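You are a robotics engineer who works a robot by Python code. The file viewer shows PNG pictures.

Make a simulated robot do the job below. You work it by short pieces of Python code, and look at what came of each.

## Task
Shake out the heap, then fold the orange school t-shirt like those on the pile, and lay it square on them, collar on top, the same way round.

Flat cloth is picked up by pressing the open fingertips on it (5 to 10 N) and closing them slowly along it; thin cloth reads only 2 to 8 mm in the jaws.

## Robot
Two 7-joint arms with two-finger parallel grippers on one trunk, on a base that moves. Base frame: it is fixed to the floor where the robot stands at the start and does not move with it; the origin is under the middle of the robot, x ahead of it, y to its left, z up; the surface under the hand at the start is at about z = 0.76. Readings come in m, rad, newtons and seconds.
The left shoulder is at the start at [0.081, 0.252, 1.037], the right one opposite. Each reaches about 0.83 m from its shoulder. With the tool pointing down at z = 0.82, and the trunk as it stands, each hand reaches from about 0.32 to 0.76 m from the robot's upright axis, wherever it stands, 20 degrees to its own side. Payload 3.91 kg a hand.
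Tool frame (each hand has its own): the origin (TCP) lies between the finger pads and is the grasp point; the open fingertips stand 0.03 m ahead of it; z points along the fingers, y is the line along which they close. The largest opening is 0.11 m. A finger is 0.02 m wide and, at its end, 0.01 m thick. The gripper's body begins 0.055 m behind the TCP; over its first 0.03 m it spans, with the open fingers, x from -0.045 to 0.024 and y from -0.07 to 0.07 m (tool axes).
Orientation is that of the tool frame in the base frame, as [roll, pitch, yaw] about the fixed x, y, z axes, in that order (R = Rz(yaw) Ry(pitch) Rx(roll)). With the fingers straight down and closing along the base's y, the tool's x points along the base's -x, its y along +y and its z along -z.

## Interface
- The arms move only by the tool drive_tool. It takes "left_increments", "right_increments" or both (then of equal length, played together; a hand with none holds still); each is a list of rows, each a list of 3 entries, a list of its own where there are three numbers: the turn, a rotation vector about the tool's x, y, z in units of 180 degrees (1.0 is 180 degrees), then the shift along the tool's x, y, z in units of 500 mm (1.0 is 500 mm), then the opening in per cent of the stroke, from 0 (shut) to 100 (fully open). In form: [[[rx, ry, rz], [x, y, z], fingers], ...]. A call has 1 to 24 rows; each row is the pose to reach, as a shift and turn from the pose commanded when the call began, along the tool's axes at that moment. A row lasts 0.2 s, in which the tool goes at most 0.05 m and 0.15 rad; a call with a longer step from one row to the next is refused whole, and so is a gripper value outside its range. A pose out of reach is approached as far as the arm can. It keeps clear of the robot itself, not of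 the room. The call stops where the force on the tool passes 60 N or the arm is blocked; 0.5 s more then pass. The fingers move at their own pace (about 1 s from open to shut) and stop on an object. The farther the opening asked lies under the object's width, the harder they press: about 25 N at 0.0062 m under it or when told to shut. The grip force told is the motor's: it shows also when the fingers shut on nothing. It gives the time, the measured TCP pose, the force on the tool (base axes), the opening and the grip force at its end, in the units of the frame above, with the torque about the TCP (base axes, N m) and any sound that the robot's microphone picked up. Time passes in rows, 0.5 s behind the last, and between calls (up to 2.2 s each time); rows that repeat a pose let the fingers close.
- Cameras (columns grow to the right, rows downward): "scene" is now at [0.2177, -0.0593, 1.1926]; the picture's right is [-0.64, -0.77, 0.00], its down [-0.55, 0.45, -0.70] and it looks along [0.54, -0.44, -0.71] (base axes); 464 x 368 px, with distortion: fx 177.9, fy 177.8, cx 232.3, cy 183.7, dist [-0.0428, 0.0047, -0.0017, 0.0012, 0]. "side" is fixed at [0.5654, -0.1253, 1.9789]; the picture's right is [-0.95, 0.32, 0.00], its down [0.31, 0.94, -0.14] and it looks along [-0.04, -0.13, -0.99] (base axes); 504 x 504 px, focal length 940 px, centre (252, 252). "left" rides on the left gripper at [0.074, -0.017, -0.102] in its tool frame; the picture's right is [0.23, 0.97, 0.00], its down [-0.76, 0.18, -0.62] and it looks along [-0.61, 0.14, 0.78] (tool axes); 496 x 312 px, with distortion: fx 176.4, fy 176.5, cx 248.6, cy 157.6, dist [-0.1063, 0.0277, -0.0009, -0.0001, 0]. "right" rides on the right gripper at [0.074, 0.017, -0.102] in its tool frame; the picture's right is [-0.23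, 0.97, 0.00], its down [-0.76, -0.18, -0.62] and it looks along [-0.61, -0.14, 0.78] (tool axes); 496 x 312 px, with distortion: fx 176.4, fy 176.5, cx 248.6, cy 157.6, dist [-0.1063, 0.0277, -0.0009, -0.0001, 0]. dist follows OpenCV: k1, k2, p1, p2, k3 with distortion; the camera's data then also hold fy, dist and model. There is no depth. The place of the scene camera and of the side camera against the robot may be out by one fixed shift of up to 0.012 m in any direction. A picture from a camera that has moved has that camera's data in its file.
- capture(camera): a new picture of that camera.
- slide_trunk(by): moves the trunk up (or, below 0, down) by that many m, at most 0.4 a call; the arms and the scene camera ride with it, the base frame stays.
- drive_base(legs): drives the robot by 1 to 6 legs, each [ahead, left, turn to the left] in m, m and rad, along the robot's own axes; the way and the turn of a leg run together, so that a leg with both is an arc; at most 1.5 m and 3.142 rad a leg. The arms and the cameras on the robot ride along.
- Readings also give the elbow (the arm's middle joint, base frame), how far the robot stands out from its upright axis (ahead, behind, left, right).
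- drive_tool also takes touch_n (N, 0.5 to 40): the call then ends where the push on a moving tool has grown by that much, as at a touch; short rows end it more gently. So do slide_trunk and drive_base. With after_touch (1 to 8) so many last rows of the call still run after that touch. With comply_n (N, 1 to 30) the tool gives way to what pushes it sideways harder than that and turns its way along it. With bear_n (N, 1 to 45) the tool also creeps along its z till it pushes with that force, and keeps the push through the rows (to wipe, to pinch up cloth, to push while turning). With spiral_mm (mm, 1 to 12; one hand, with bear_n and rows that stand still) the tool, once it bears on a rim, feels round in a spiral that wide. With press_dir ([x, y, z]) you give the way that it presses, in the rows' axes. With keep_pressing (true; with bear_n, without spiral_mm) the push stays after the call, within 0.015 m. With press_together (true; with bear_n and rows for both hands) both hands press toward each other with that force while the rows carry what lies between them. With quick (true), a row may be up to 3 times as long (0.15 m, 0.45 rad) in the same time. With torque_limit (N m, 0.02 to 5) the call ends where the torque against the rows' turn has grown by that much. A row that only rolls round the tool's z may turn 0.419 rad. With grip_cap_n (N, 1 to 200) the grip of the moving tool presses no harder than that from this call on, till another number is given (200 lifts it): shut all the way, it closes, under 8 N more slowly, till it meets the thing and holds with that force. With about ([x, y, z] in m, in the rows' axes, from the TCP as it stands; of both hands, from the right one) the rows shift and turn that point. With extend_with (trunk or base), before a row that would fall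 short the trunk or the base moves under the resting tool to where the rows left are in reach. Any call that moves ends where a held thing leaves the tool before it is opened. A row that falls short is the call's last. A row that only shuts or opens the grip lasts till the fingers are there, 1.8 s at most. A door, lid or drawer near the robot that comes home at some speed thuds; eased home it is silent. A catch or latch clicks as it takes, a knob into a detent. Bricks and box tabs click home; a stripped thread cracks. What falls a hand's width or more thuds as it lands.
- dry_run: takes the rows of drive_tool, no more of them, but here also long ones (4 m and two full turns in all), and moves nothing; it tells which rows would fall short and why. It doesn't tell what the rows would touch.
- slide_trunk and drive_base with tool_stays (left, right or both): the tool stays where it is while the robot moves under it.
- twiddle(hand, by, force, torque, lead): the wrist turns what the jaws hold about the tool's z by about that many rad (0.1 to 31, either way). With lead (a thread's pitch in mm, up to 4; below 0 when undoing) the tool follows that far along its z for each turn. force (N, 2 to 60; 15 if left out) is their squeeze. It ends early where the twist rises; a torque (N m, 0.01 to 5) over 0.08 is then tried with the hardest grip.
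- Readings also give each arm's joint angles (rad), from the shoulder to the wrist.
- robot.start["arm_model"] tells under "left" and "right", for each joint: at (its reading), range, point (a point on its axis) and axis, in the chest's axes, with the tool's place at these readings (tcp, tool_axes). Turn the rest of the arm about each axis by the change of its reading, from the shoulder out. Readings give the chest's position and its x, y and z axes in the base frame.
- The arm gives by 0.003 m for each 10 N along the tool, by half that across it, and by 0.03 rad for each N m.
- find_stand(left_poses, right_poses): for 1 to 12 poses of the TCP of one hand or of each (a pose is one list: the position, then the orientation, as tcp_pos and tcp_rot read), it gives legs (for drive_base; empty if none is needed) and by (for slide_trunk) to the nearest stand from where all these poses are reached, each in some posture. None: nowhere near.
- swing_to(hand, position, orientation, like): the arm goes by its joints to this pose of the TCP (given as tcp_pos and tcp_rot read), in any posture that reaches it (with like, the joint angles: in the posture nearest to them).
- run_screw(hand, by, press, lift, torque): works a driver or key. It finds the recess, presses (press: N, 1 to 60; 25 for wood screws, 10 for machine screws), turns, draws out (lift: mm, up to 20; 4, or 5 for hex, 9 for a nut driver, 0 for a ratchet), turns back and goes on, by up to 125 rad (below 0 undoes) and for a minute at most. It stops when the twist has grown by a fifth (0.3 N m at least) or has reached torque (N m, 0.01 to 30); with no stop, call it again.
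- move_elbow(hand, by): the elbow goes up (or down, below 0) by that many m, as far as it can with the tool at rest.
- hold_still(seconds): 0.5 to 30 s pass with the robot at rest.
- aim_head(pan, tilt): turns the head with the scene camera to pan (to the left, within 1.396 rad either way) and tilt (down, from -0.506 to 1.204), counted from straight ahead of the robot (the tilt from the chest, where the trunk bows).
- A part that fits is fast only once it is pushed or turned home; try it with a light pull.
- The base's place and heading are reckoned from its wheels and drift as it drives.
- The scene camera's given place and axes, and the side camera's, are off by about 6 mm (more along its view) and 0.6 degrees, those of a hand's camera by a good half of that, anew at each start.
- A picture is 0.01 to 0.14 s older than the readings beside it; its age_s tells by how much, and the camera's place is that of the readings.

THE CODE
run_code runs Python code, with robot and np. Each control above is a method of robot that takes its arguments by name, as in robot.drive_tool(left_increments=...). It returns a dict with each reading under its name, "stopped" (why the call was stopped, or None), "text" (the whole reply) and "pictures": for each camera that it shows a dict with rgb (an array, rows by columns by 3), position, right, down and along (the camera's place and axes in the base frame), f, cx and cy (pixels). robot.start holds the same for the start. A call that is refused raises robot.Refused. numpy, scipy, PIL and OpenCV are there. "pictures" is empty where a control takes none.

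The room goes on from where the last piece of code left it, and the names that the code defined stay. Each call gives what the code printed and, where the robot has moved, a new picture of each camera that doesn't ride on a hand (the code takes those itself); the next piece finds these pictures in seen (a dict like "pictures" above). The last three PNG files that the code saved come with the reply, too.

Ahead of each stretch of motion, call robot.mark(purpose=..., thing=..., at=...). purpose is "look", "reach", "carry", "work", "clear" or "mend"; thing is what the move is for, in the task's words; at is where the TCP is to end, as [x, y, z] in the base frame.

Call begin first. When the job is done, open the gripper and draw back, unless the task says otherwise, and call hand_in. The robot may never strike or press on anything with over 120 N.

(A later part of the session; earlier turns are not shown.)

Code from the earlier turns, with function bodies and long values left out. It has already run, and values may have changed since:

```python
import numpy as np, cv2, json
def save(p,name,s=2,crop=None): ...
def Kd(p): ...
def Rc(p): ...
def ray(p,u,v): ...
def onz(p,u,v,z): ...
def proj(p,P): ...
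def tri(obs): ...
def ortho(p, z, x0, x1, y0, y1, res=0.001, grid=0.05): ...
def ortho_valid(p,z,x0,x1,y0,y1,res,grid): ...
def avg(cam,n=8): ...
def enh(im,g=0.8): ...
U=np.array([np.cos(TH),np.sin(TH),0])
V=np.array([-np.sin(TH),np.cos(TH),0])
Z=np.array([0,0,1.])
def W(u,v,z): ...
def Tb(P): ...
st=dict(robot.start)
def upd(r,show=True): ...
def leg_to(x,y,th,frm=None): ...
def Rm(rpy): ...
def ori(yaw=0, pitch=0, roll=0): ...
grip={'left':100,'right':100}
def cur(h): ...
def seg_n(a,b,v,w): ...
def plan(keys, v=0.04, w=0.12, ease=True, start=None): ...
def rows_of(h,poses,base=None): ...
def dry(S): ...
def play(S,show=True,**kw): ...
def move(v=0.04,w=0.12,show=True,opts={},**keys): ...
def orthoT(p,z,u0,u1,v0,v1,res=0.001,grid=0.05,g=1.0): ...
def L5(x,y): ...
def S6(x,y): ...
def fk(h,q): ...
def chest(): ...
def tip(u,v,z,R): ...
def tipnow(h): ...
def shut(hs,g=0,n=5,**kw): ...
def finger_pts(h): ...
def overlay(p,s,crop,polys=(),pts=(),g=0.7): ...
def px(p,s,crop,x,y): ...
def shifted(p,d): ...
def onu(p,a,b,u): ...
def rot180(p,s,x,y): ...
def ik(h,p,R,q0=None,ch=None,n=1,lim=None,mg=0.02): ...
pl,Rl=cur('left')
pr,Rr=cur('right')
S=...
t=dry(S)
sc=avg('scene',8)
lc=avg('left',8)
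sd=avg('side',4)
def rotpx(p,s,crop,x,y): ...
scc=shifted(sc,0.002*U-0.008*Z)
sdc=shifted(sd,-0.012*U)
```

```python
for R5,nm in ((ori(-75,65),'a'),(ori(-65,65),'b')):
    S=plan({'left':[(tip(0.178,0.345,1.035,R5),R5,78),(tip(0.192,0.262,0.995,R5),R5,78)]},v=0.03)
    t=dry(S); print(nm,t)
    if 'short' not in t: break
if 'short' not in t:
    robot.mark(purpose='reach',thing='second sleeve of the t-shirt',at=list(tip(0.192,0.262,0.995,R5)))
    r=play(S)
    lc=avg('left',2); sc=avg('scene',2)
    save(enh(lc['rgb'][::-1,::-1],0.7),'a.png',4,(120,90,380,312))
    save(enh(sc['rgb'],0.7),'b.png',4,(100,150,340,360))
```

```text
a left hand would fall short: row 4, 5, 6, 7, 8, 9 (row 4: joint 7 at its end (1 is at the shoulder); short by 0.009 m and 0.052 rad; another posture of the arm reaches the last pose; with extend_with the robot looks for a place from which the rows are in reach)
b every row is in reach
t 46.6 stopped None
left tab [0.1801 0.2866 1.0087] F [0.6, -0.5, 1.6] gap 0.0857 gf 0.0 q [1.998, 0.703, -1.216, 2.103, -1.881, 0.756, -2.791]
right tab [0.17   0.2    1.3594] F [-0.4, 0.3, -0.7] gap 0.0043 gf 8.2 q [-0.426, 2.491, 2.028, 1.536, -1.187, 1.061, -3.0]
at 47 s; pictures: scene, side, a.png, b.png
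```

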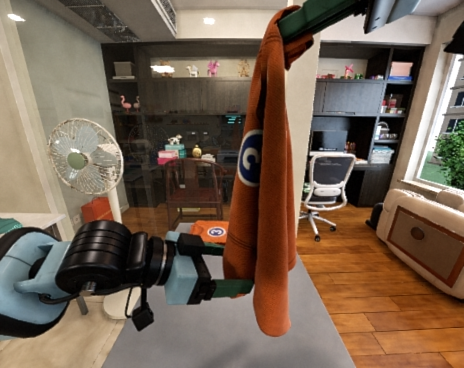

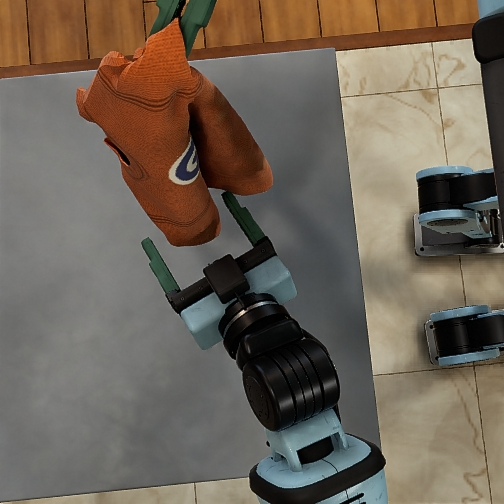

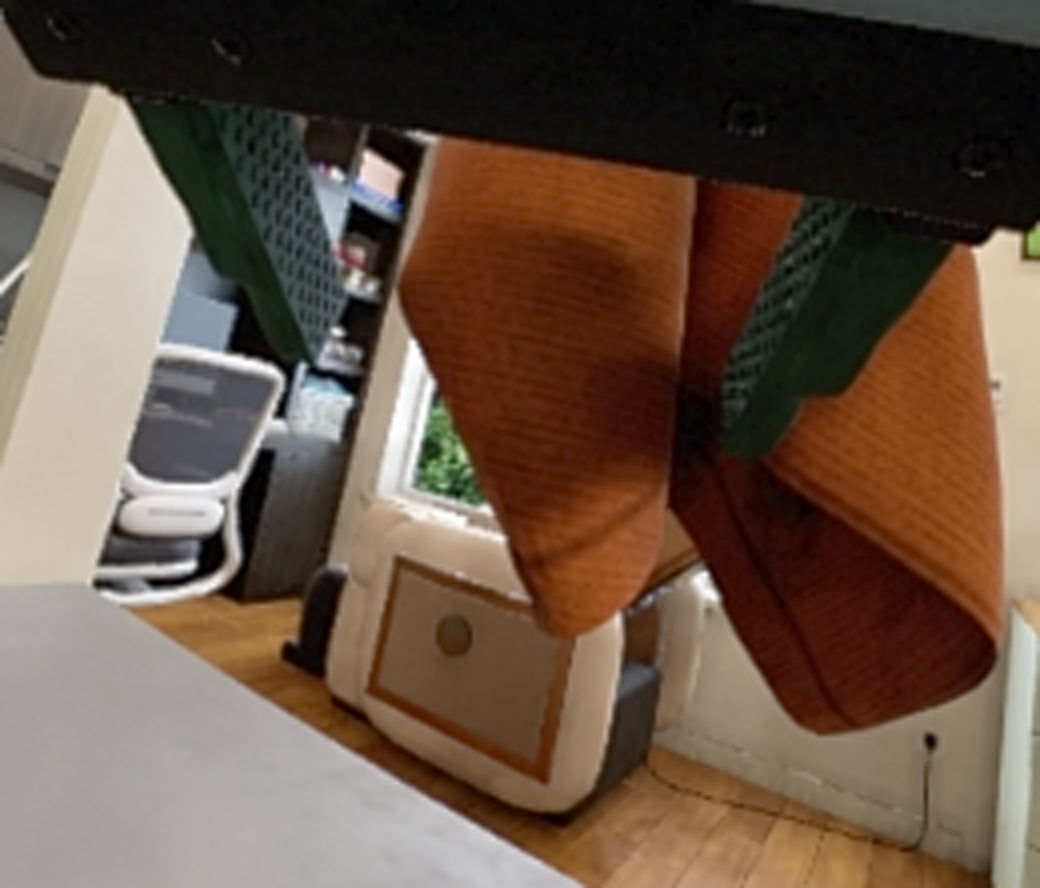

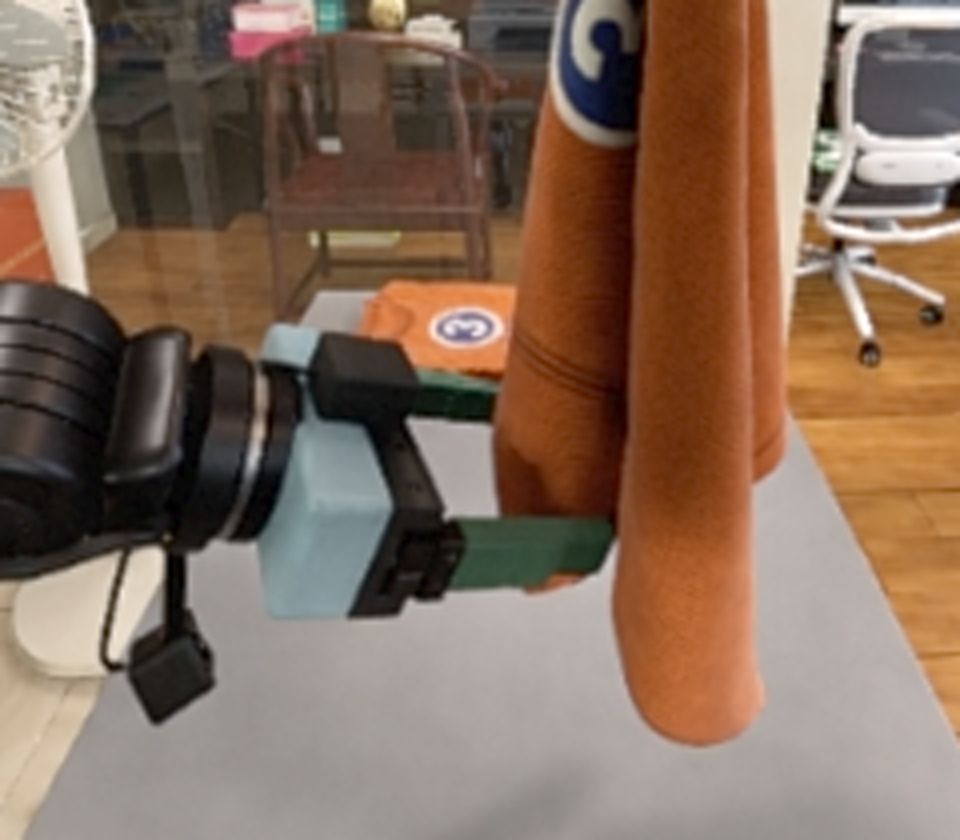

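```python
r=shut(['left'],n=2)
RL=ori(-45,68); RR=ori(45,68)
S=plan({'left':[(tip(0.2,0.40,1.10,ori(-55,66)),ori(-55,66),0),(tip(0.21,0.45,1.28,RL),RL,0)],
        'right':[(tip(0.195,0.17,1.32,ori(53,70)),ori(53,70),0),(tip(0.21,0.11,1.28,RR),RR,0)]},v=0.035)
t=dry(S); print(t)
if 'short' not in t and st['left_finger_gap']>0.002:
    robot.mark(purpose='work',thing='shake out the t-shirt: spread it between the hands',at=list(tip(0.21,0.45,1.28,RL)))
    r=play(S)
    sc=avg('scene',2); save(enh(sc['rgb'],0.75),'a.png',3)
```

```text
t 49.5 stopped None
left tab [0.1802 0.2867 1.0088] F [0.7, -0.4, 1.7] gap 0.004 gf 24.7 q [1.998, 0.705, -1.216, 2.103, -1.881, 0.756, -2.791]
right tab [0.1701 0.1998 1.3593] F [-0.4, 0.4, -0.7] gap 0.0043 gf 8.8 q [-0.426, 2.491, 2.028, 1.536, -1.187, 1.061, -3.0]
every row is in reach
t 52.6 stopped None
left tab [0.191  0.4697 1.2902] F [0.3, -1.3, 1.4] gap 0.004 gf 24.8 q [2.496, 0.878, -0.935, 1.754, -1.426, 1.229, -2.859]
right tab [0.1899 0.0901 1.2925] F [0.2, 1.5, -0.3] gap 0.0045 gf 8.2 q [-0.452, 2.206, 1.943, 1.745, -1.311, 1.114, -2.892]
at 53 s; pictures: scene, side, a.png
```

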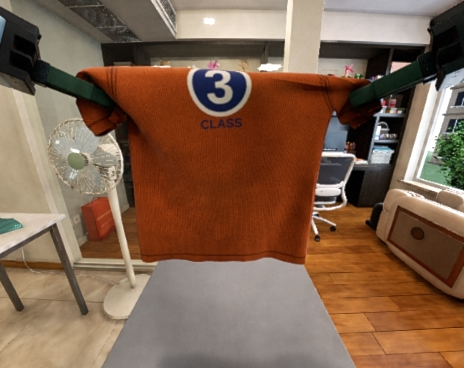

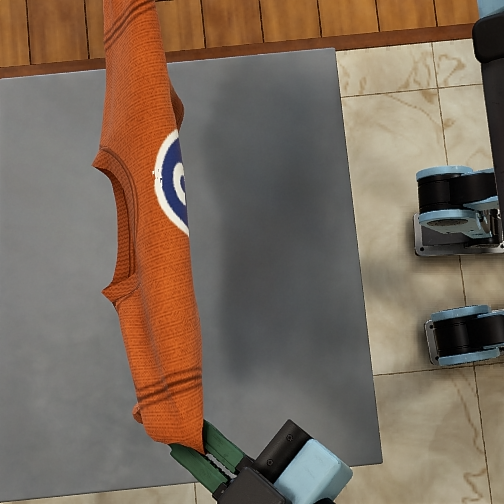

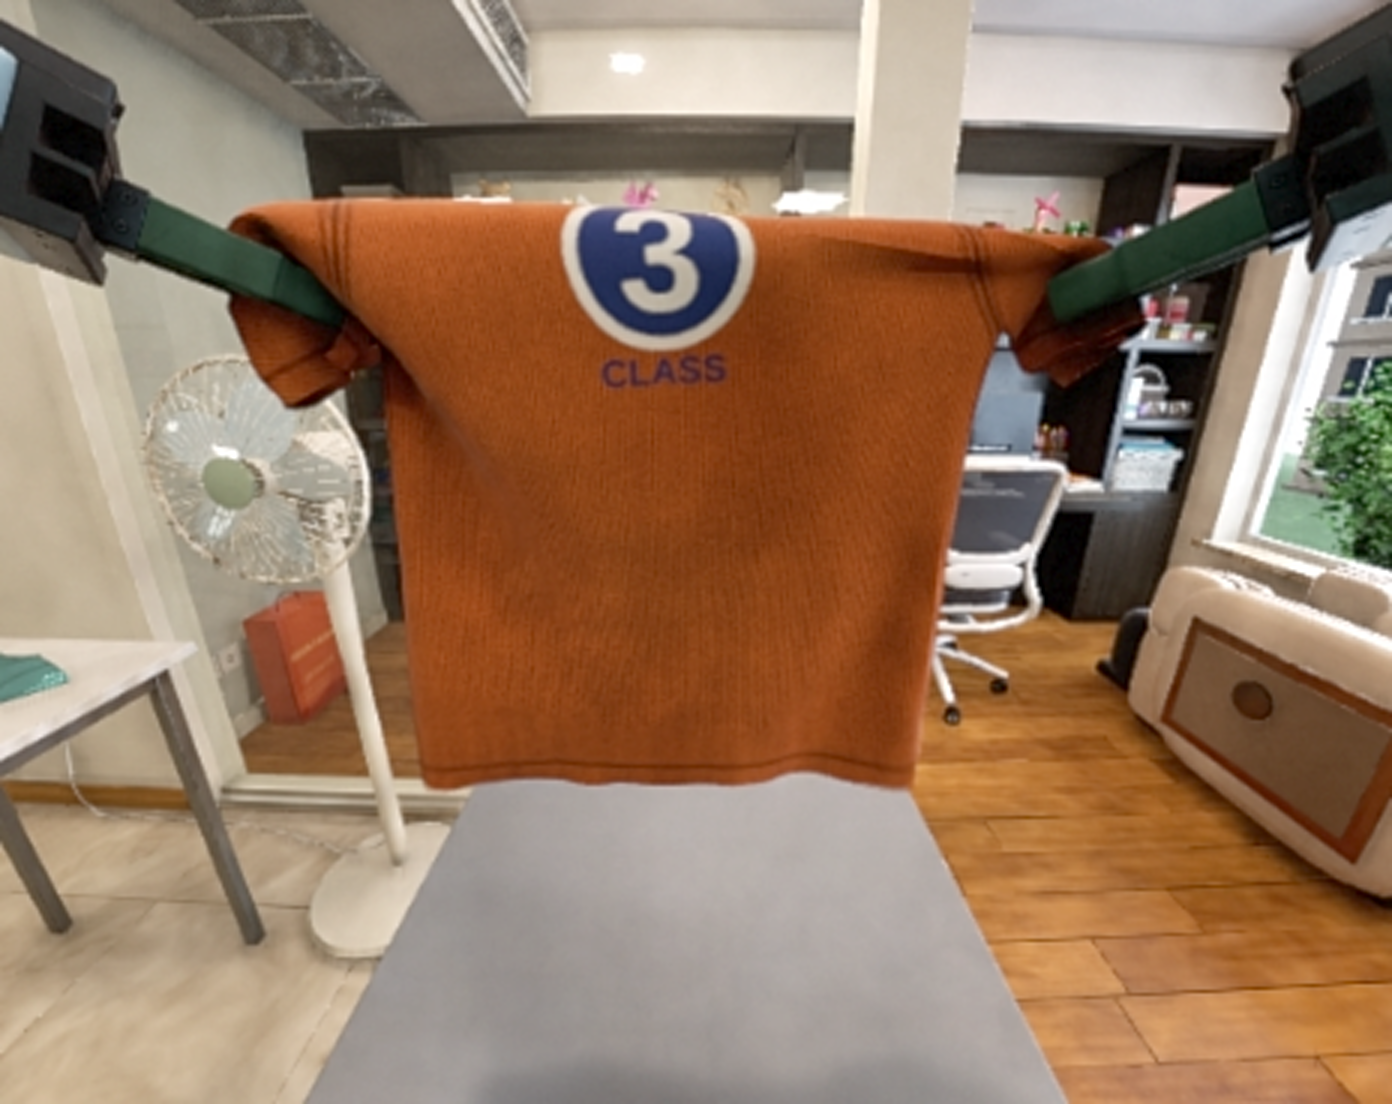

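```python
sc=avg('scene',4); sd=avg('side',3); lc=avg('left',2); rc=avg('right',2)
print(st['time_s'],tipnow('left'),tipnow('right'),grip)
scc=shifted(sc,0.002*U-0.008*Z); sdc=shifted(sd,-0.012*U)
for nm,xy in dict(hemL=(428,785),hemR=(912,788),pitL=(385,350),pitR=(1000,335),top=(660,205),logoL=(560,240),logoR=(755,250),logoB=(657,352)).items():
    print(nm,onu(*px(scc,3,(0,0),*xy),0.2))
for nm,xy in dict(neckR=(93,165),neckL=(102,293),seamL=(165,388),seamR=(125,15),ridge=(188,200)).items():
    print(nm,Tb(onz(sdc,*xy,1.30)))
save(enh(np.vstack([lc['rgb'][::-1,::-1],rc['rgb'][::-1,::-1]]),0.7),'a.png',2)
save(enh(sd['rgb'],0.75),'b.png',2)
```

```text
52.6 [0.2105 0.4498 1.279 ] [0.2096 0.1096 1.281 ] {'left': 0, 'right': 0}
hemL [0.2    0.4512 0.9987]
hemR [0.2    0.1459 0.9972]
pitL [0.2    0.4325 1.2556]
pitR [0.2    0.1354 1.2621]
top [0.2    0.2977 1.3162]
logoL [0.2    0.3437 1.3022]
logoR [0.2    0.2545 1.2977]
logoB [0.2    0.3002 1.2534]
neckR [0.2438 0.2674 1.3   ]
neckL [0.2439 0.3627 1.3   ]
seamL [0.2039 0.4348 1.3   ]
seamR [0.2117 0.1538 1.3   ]
ridge [0.1761 0.3001 1.3   ]
at 55 s; pictures: a.png, b.png
```

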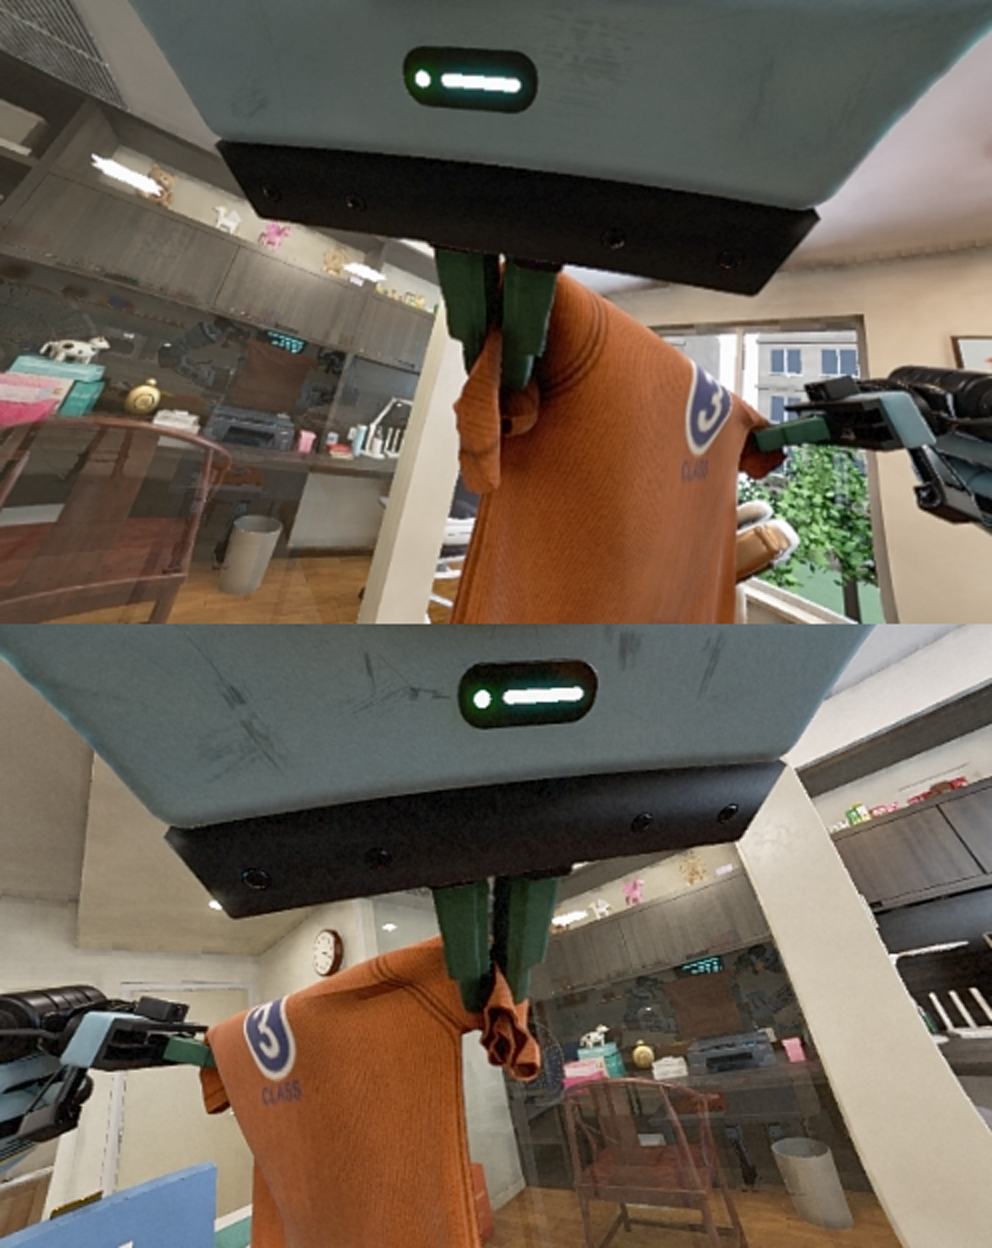

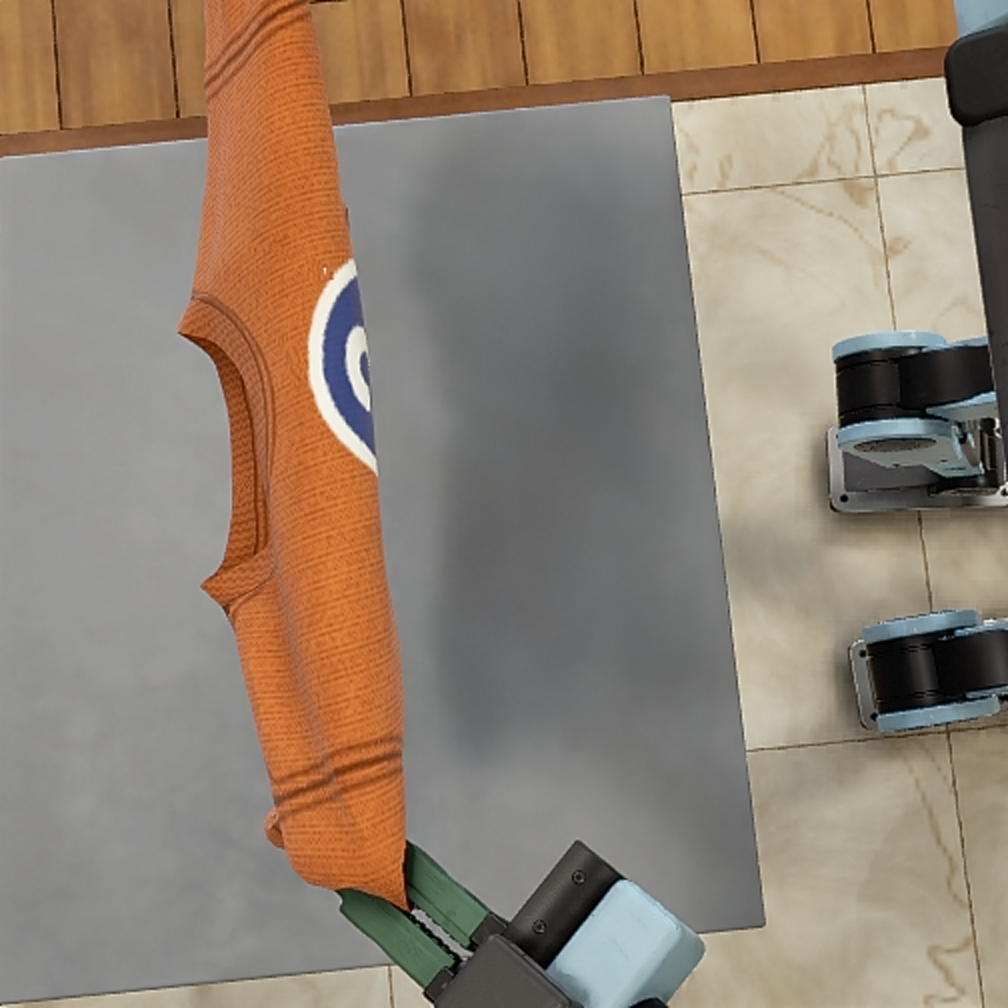

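```python
pl,Rl=cur('left'); pr,Rr=cur('right')
offs=[(-0.03,0.035),(0.06,-0.04),(-0.03,0.035),(0.06,-0.04),(0.03,-0.02),(0.03,-0.02)]
S={'left':[(pl+a*U+b*Z,Rl,0) for a,b in offs],'right':[(pr+a*U+b*Z,Rr,0) for a,b in offs]}
t=dry(S); print(t)
if 'short' not in t:
    robot.mark(purpose='work',thing='shake out the t-shirt',at=list(pl+0.03*U-0.02*Z))
    r=play(S,quick=True)
def laykeys(path):
    K={'left':[],'right':[]}
    for u,z,yaw,pit,half in path:
        a,b=ori(-yaw,pit),ori(yaw,pit)
        K['left'].append((tip(u,0.235+half,z,a),a,0)); K['right'].append((tip(u,0.235-half,z,b),b,0))
    return K
for far in (0.48,0.46,0.44):
    S=plan(laykeys([(far-0.03,1.15,35,72,0.168),(far,1.05,33,72,0.168),(far-0.06,0.95,35,65,0.168),(far-0.2,0.85,40,55,0.168),(far-0.33,0.80,45,45,0.168)]),v=0.04)
    print(far,len(S['left']),dry(S))
```

```text
every row is in reach
t 56.8 stopped None
left tab [0.2222 0.4708 1.2703] F [0.2, -1.4, 1.4] gap 0.004 gf 24.2 q [2.454, 0.873, -0.976, 1.716, -1.445, 1.164, -2.92]
right tab [0.221  0.0893 1.2721] F [0.0, 1.2, -0.2] gap 0.0045 gf 8.2 q [-0.52, 2.22, 1.934, 1.709, -1.337, 1.059, -2.944]
0.48 20 right hand would fall short: row 3, 4, 5, 6, 7, 8, 9, 10, 11, 12 (row 3: joint 7 at its end (1 is at the shoulder); short by 0.018 m and 0.017 rad; another posture of the arm reaches the last pose; with extend_with the robot looks for a place from which the rows are in reach)
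0.46 20 right hand would fall short: row 3, 4, 5, 6, 7, 8, 9, 10, 11 (row 3: joint 7 at its end (1 is at the shoulder); short by 0.005 m and 0.0 rad; another posture of the arm reaches the last pose; with extend_with the robot looks for a place from which the rows are in reach)
0.44 20 right hand would fall short: row 4, 5, 6, 7, 8, 9 (row 4: joint 7 at its end (1 is at the shoulder); short by 0.022 m and 0.017 rad; another posture of the arm reaches the last pose; with extend_with the robot looks for a place from which the rows are in reach)
at 57 s; pictures: scene, side
```

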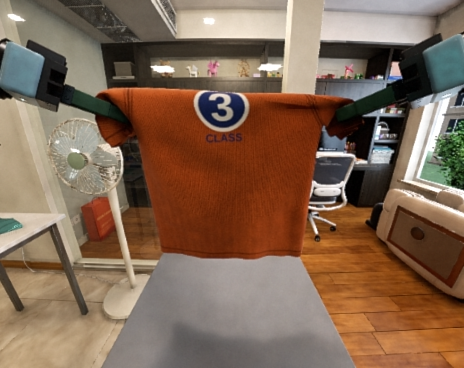

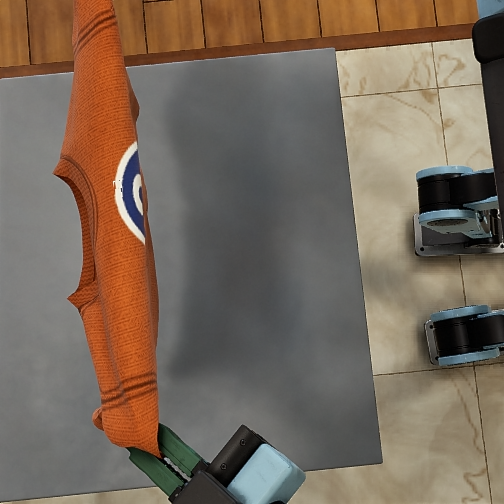

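```python
def laykeys(path,vc=0.235):
    K={'left':[],'right':[]}
    for u,z,yaw,pit,half in path:
        a,b=ori(-yaw,pit),ori(yaw,pit)
        K['left'].append((W(u,vc+half,z),a,0)); K['right'].append((W(u,vc-half,z),b,0))
    return K
ok=None
for far,yw,pt in ((0.46,15,72),(0.45,15,65),(0.44,15,72),(0.44,20,65),(0.43,15,65),(0.42,15,65)):
    S=plan(laykeys([(0.32,1.21,28,68,0.187),(far-0.02,1.12,yw,pt,0.184),(far,1.04,yw,pt,0.184),(far-0.05,0.96,yw+4,pt-3,0.184),(far-0.18,0.86,32,55,0.185),(far-0.31,0.805,42,48,0.186)]),v=0.04)
    t=dry(S); print(far,yw,pt,len(S['left']),t)
    if 'short' not in t and ok is None: ok=S
```

```text
0.46 15 72 20 every row is in reach
0.45 15 65 20 every row is in reach
0.44 15 72 20 every row is in reach
0.44 20 65 20 every row is in reach
0.43 15 65 20 every row is in reach
0.42 15 65 20 every row is in reach
at 59 s; pictures: scene, side
```

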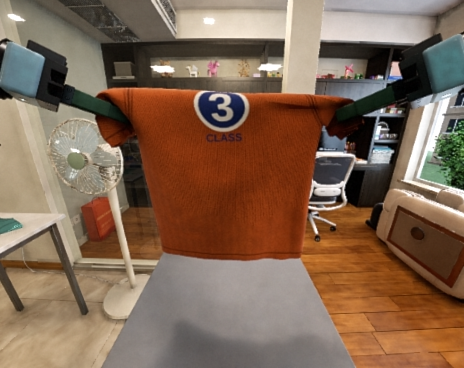

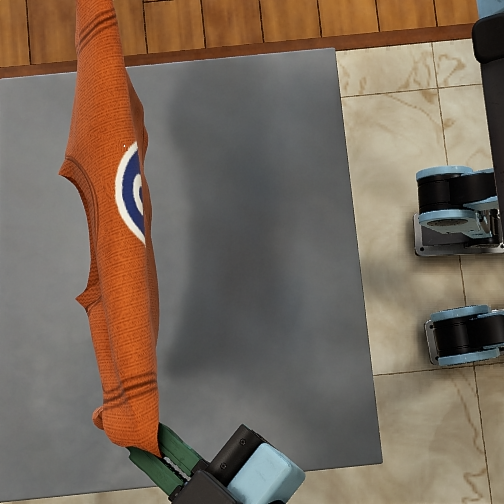

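```python
far=0.46
S=plan(laykeys([(0.32,1.21,28,68,0.187),(far-0.02,1.13,15,72,0.184),(far,1.05,15,72,0.184),(far-0.09,0.96,20,67,0.184),(far-0.2,0.865,32,55,0.185),(far-0.32,0.805,42,48,0.186)]),v=0.035)
t=dry(S); print(len(S['left']),t)
if 'short' not in t:
    robot.mark(purpose='work',thing='lay the t-shirt flat, face down',at=list(S['left'][-1][0]))
    r=play(S)
    r=upd(robot.aim_head(pan=0.0,tilt=0.95),False)
    sc=avg('scene',2); sd=avg('side',2); save(enh(sc['rgb'],0.75),'a.png',3); save(orthoT(shifted(sd,-0.016*U),0.762,-0.05,0.52,-0.03,0.58,0.0006,0.05,0.8),'b.png',1)
```

```text
23 every row is in reach
t 64.5 stopped None
left tab [0.1383 0.4218 0.8056] F [0.8, -0.3, 1.4] gap 0.0038 gf 25.2 q [1.801, 1.045, -1.564, 2.358, -2.506, 0.838, -2.29]
right tab [0.1388 0.0474 0.8061] F [-0.1, 0.3, -0.3] gap 0.0043 gf 7.6 q [-0.822, 1.848, 1.007, 2.323, -2.351, 0.496, -2.447]
at 66 s; pictures: scene, side, a.png, b.png
```

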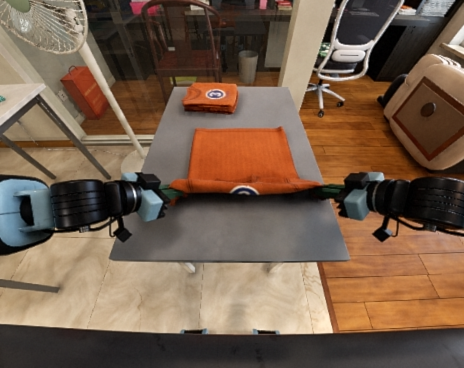

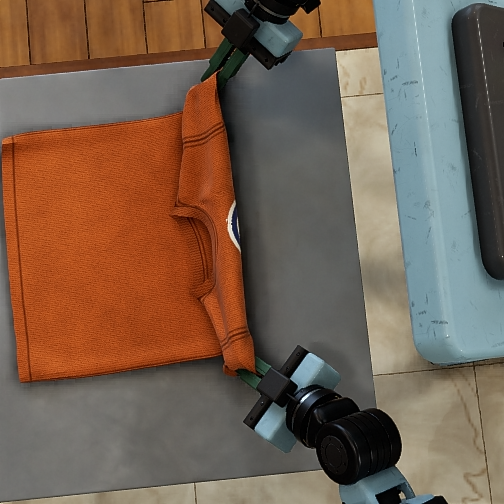

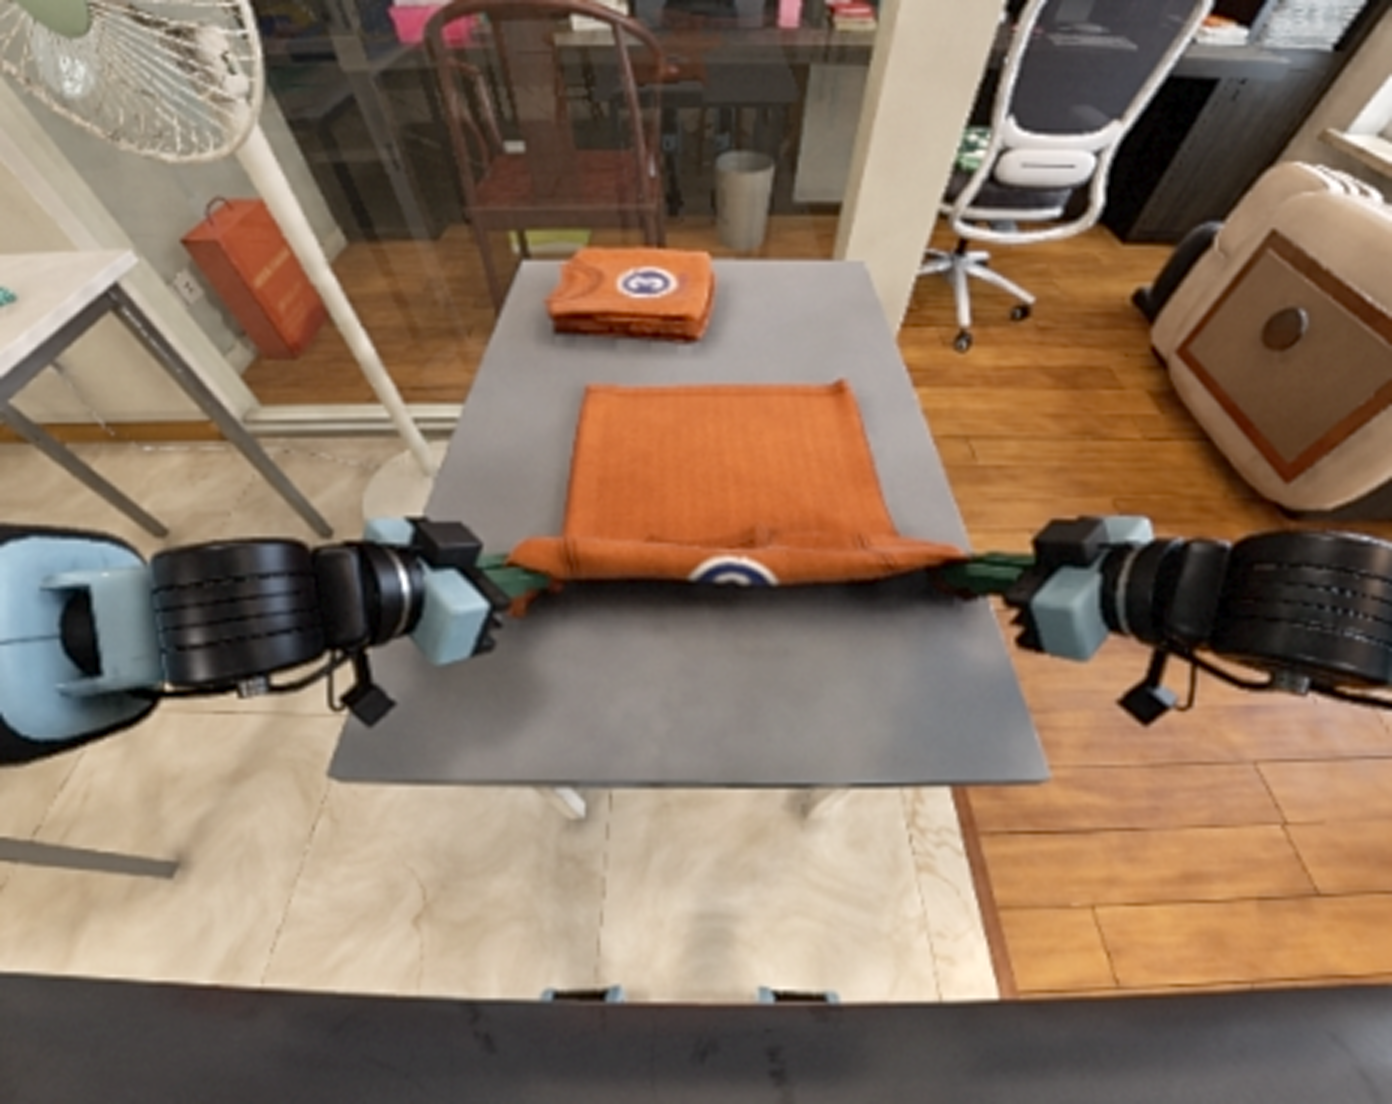

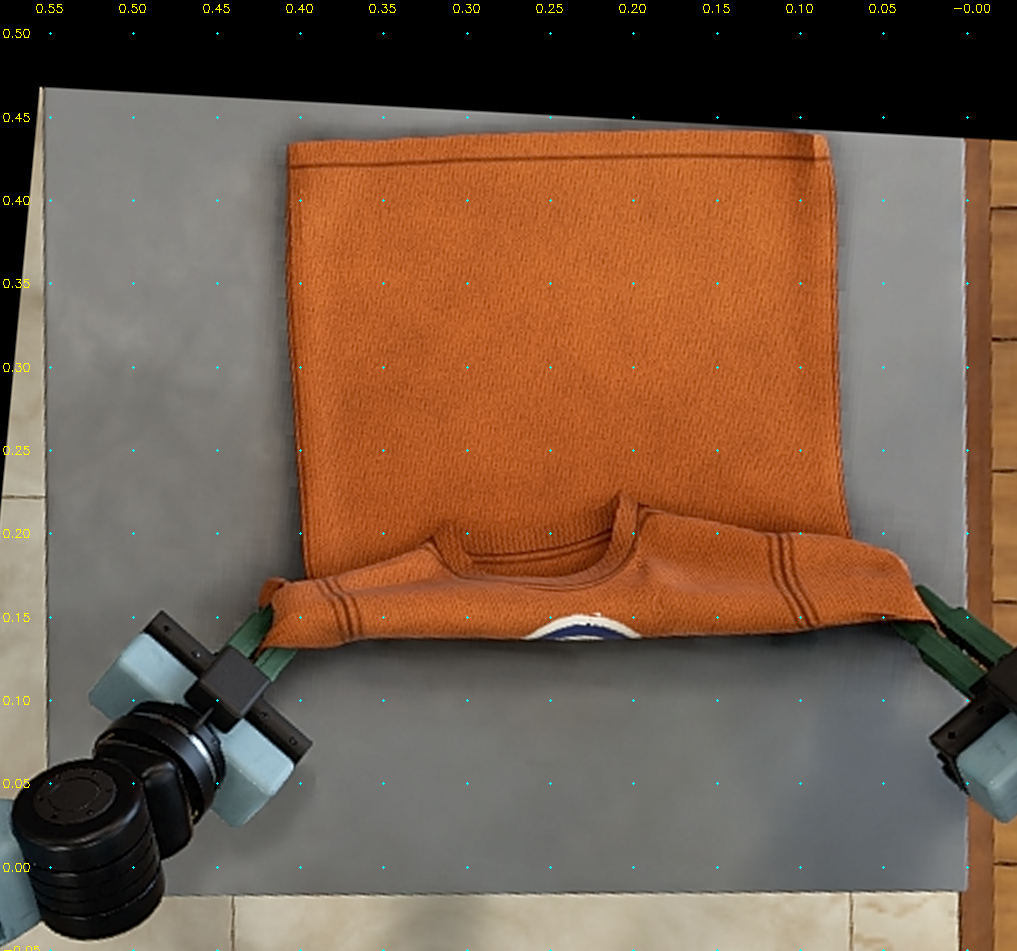

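```python
pl,Rl=cur('left'); pr,Rr=cur('right')
PILE2=dict(sc=avg('scene',8))
robot.mark(purpose='clear',thing='sleeves of the t-shirt',at=list(W(0.09,0.50,0.90)))
r=shut(['left','right'],g=28,n=2,show=False)
S=plan({'left':[(pl-0.03*Rl[:,2]+0.025*V,Rl,30),(W(0.10,0.50,0.90),ori(-25,28),40)],
        'right':[(pr-0.03*Rr[:,2]-0.025*V,Rr,30),(W(0.10,-0.03,0.90),ori(25,28),40)]},v=0.03)
t=dry(S); print(len(S['left']),t)
if 'short' not in t: r=play(S)
sc=avg('scene',3); sd=avg('side',3); save(enh(sc['rgb'],0.75),'a.png',5,(120,100,360,270)); save(orthoT(shifted(sd,-0.016*U),0.762,-0.05,0.52,-0.03,0.58,0.0006,0.05,0.8),'b.png',1)
```

```text
7 every row is in reach
t 68.6 stopped None
left tab [0.1    0.5002 0.9004] F [0.4, -0.1, 0.8] gap 0.0428 gf 0.0 q [2.126, 1.159, -1.405, 2.47, -1.855, 1.356, -2.236]
right tab [ 0.1003 -0.03    0.9004] F [-0.1, -0.1, 0.0] gap 0.0445 gf 0.1 q [-0.417, 1.691, 1.1, 2.409, -1.714, 1.161, -2.59]
at 69 s; pictures: scene, side, a.png, b.png
```

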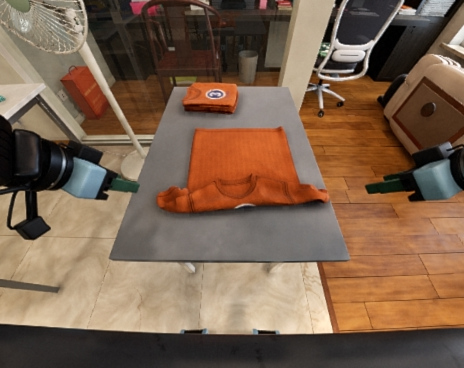

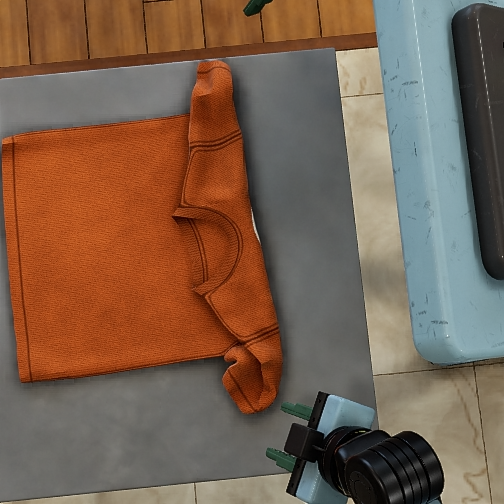

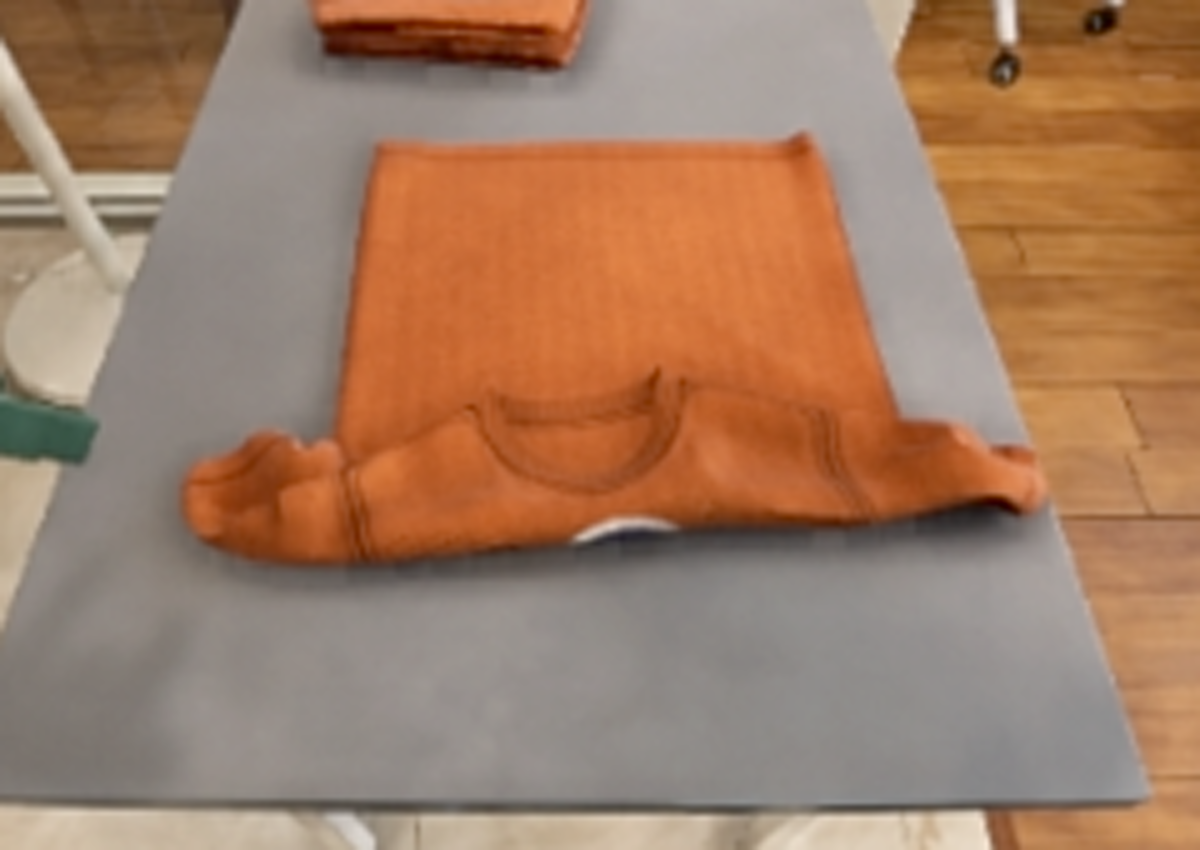

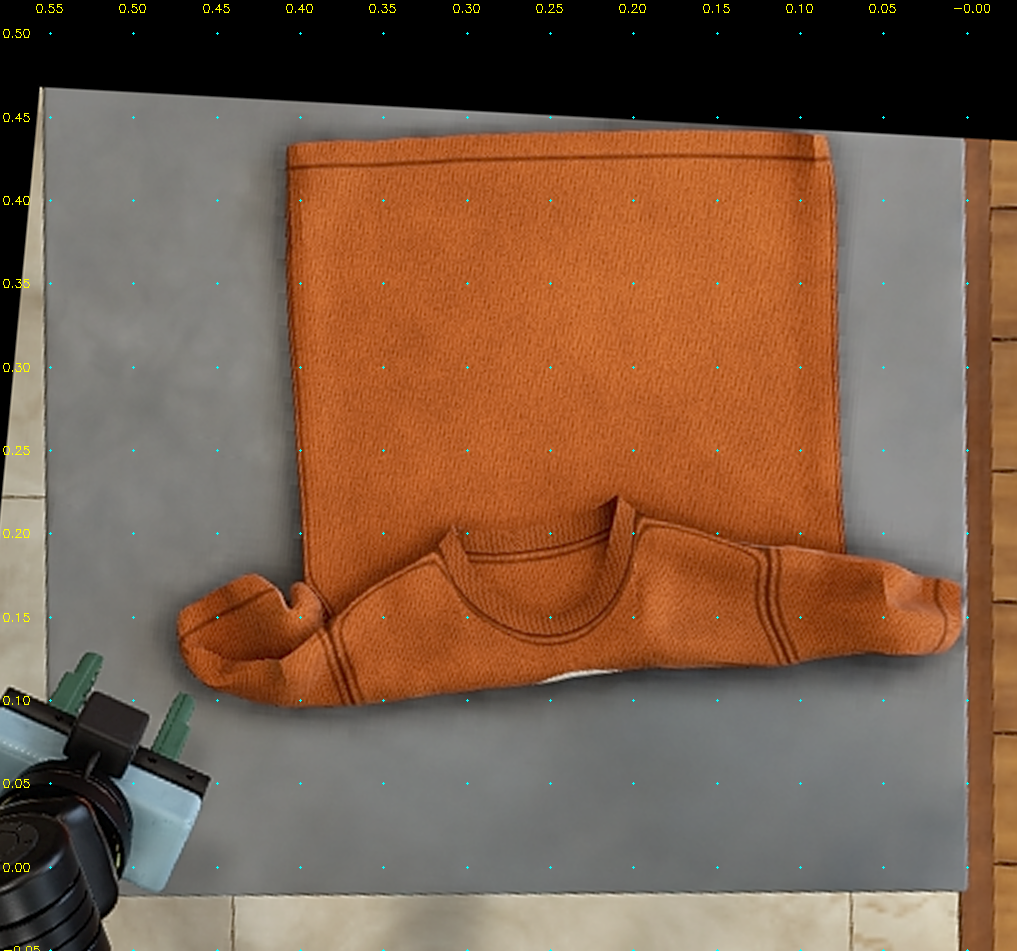

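```python
sc=avg('scene',8); sd=avg('side',6); lc=avg('left',6); rc=avg('right',6)
CAL1=dict(sc=sc,sd=sd,lc=lc,rc=rc)
save(enh(np.vstack([lc['rgb'][::-1,::-1][90:],rc['rgb'][::-1,::-1][90:]]),0.75),'a.png',3)
ims=[orthoT(p,0.760,-0.05,0.85,-0.05,0.6,0.0014,0.05,0.8) for p in (sd,sc,lc,rc)]
save(np.vstack([np.hstack(ims[:2]),np.hstack(ims[2:])]),'b.png',1)
```

```text
at 69 s; pictures: a.png, b.png
```

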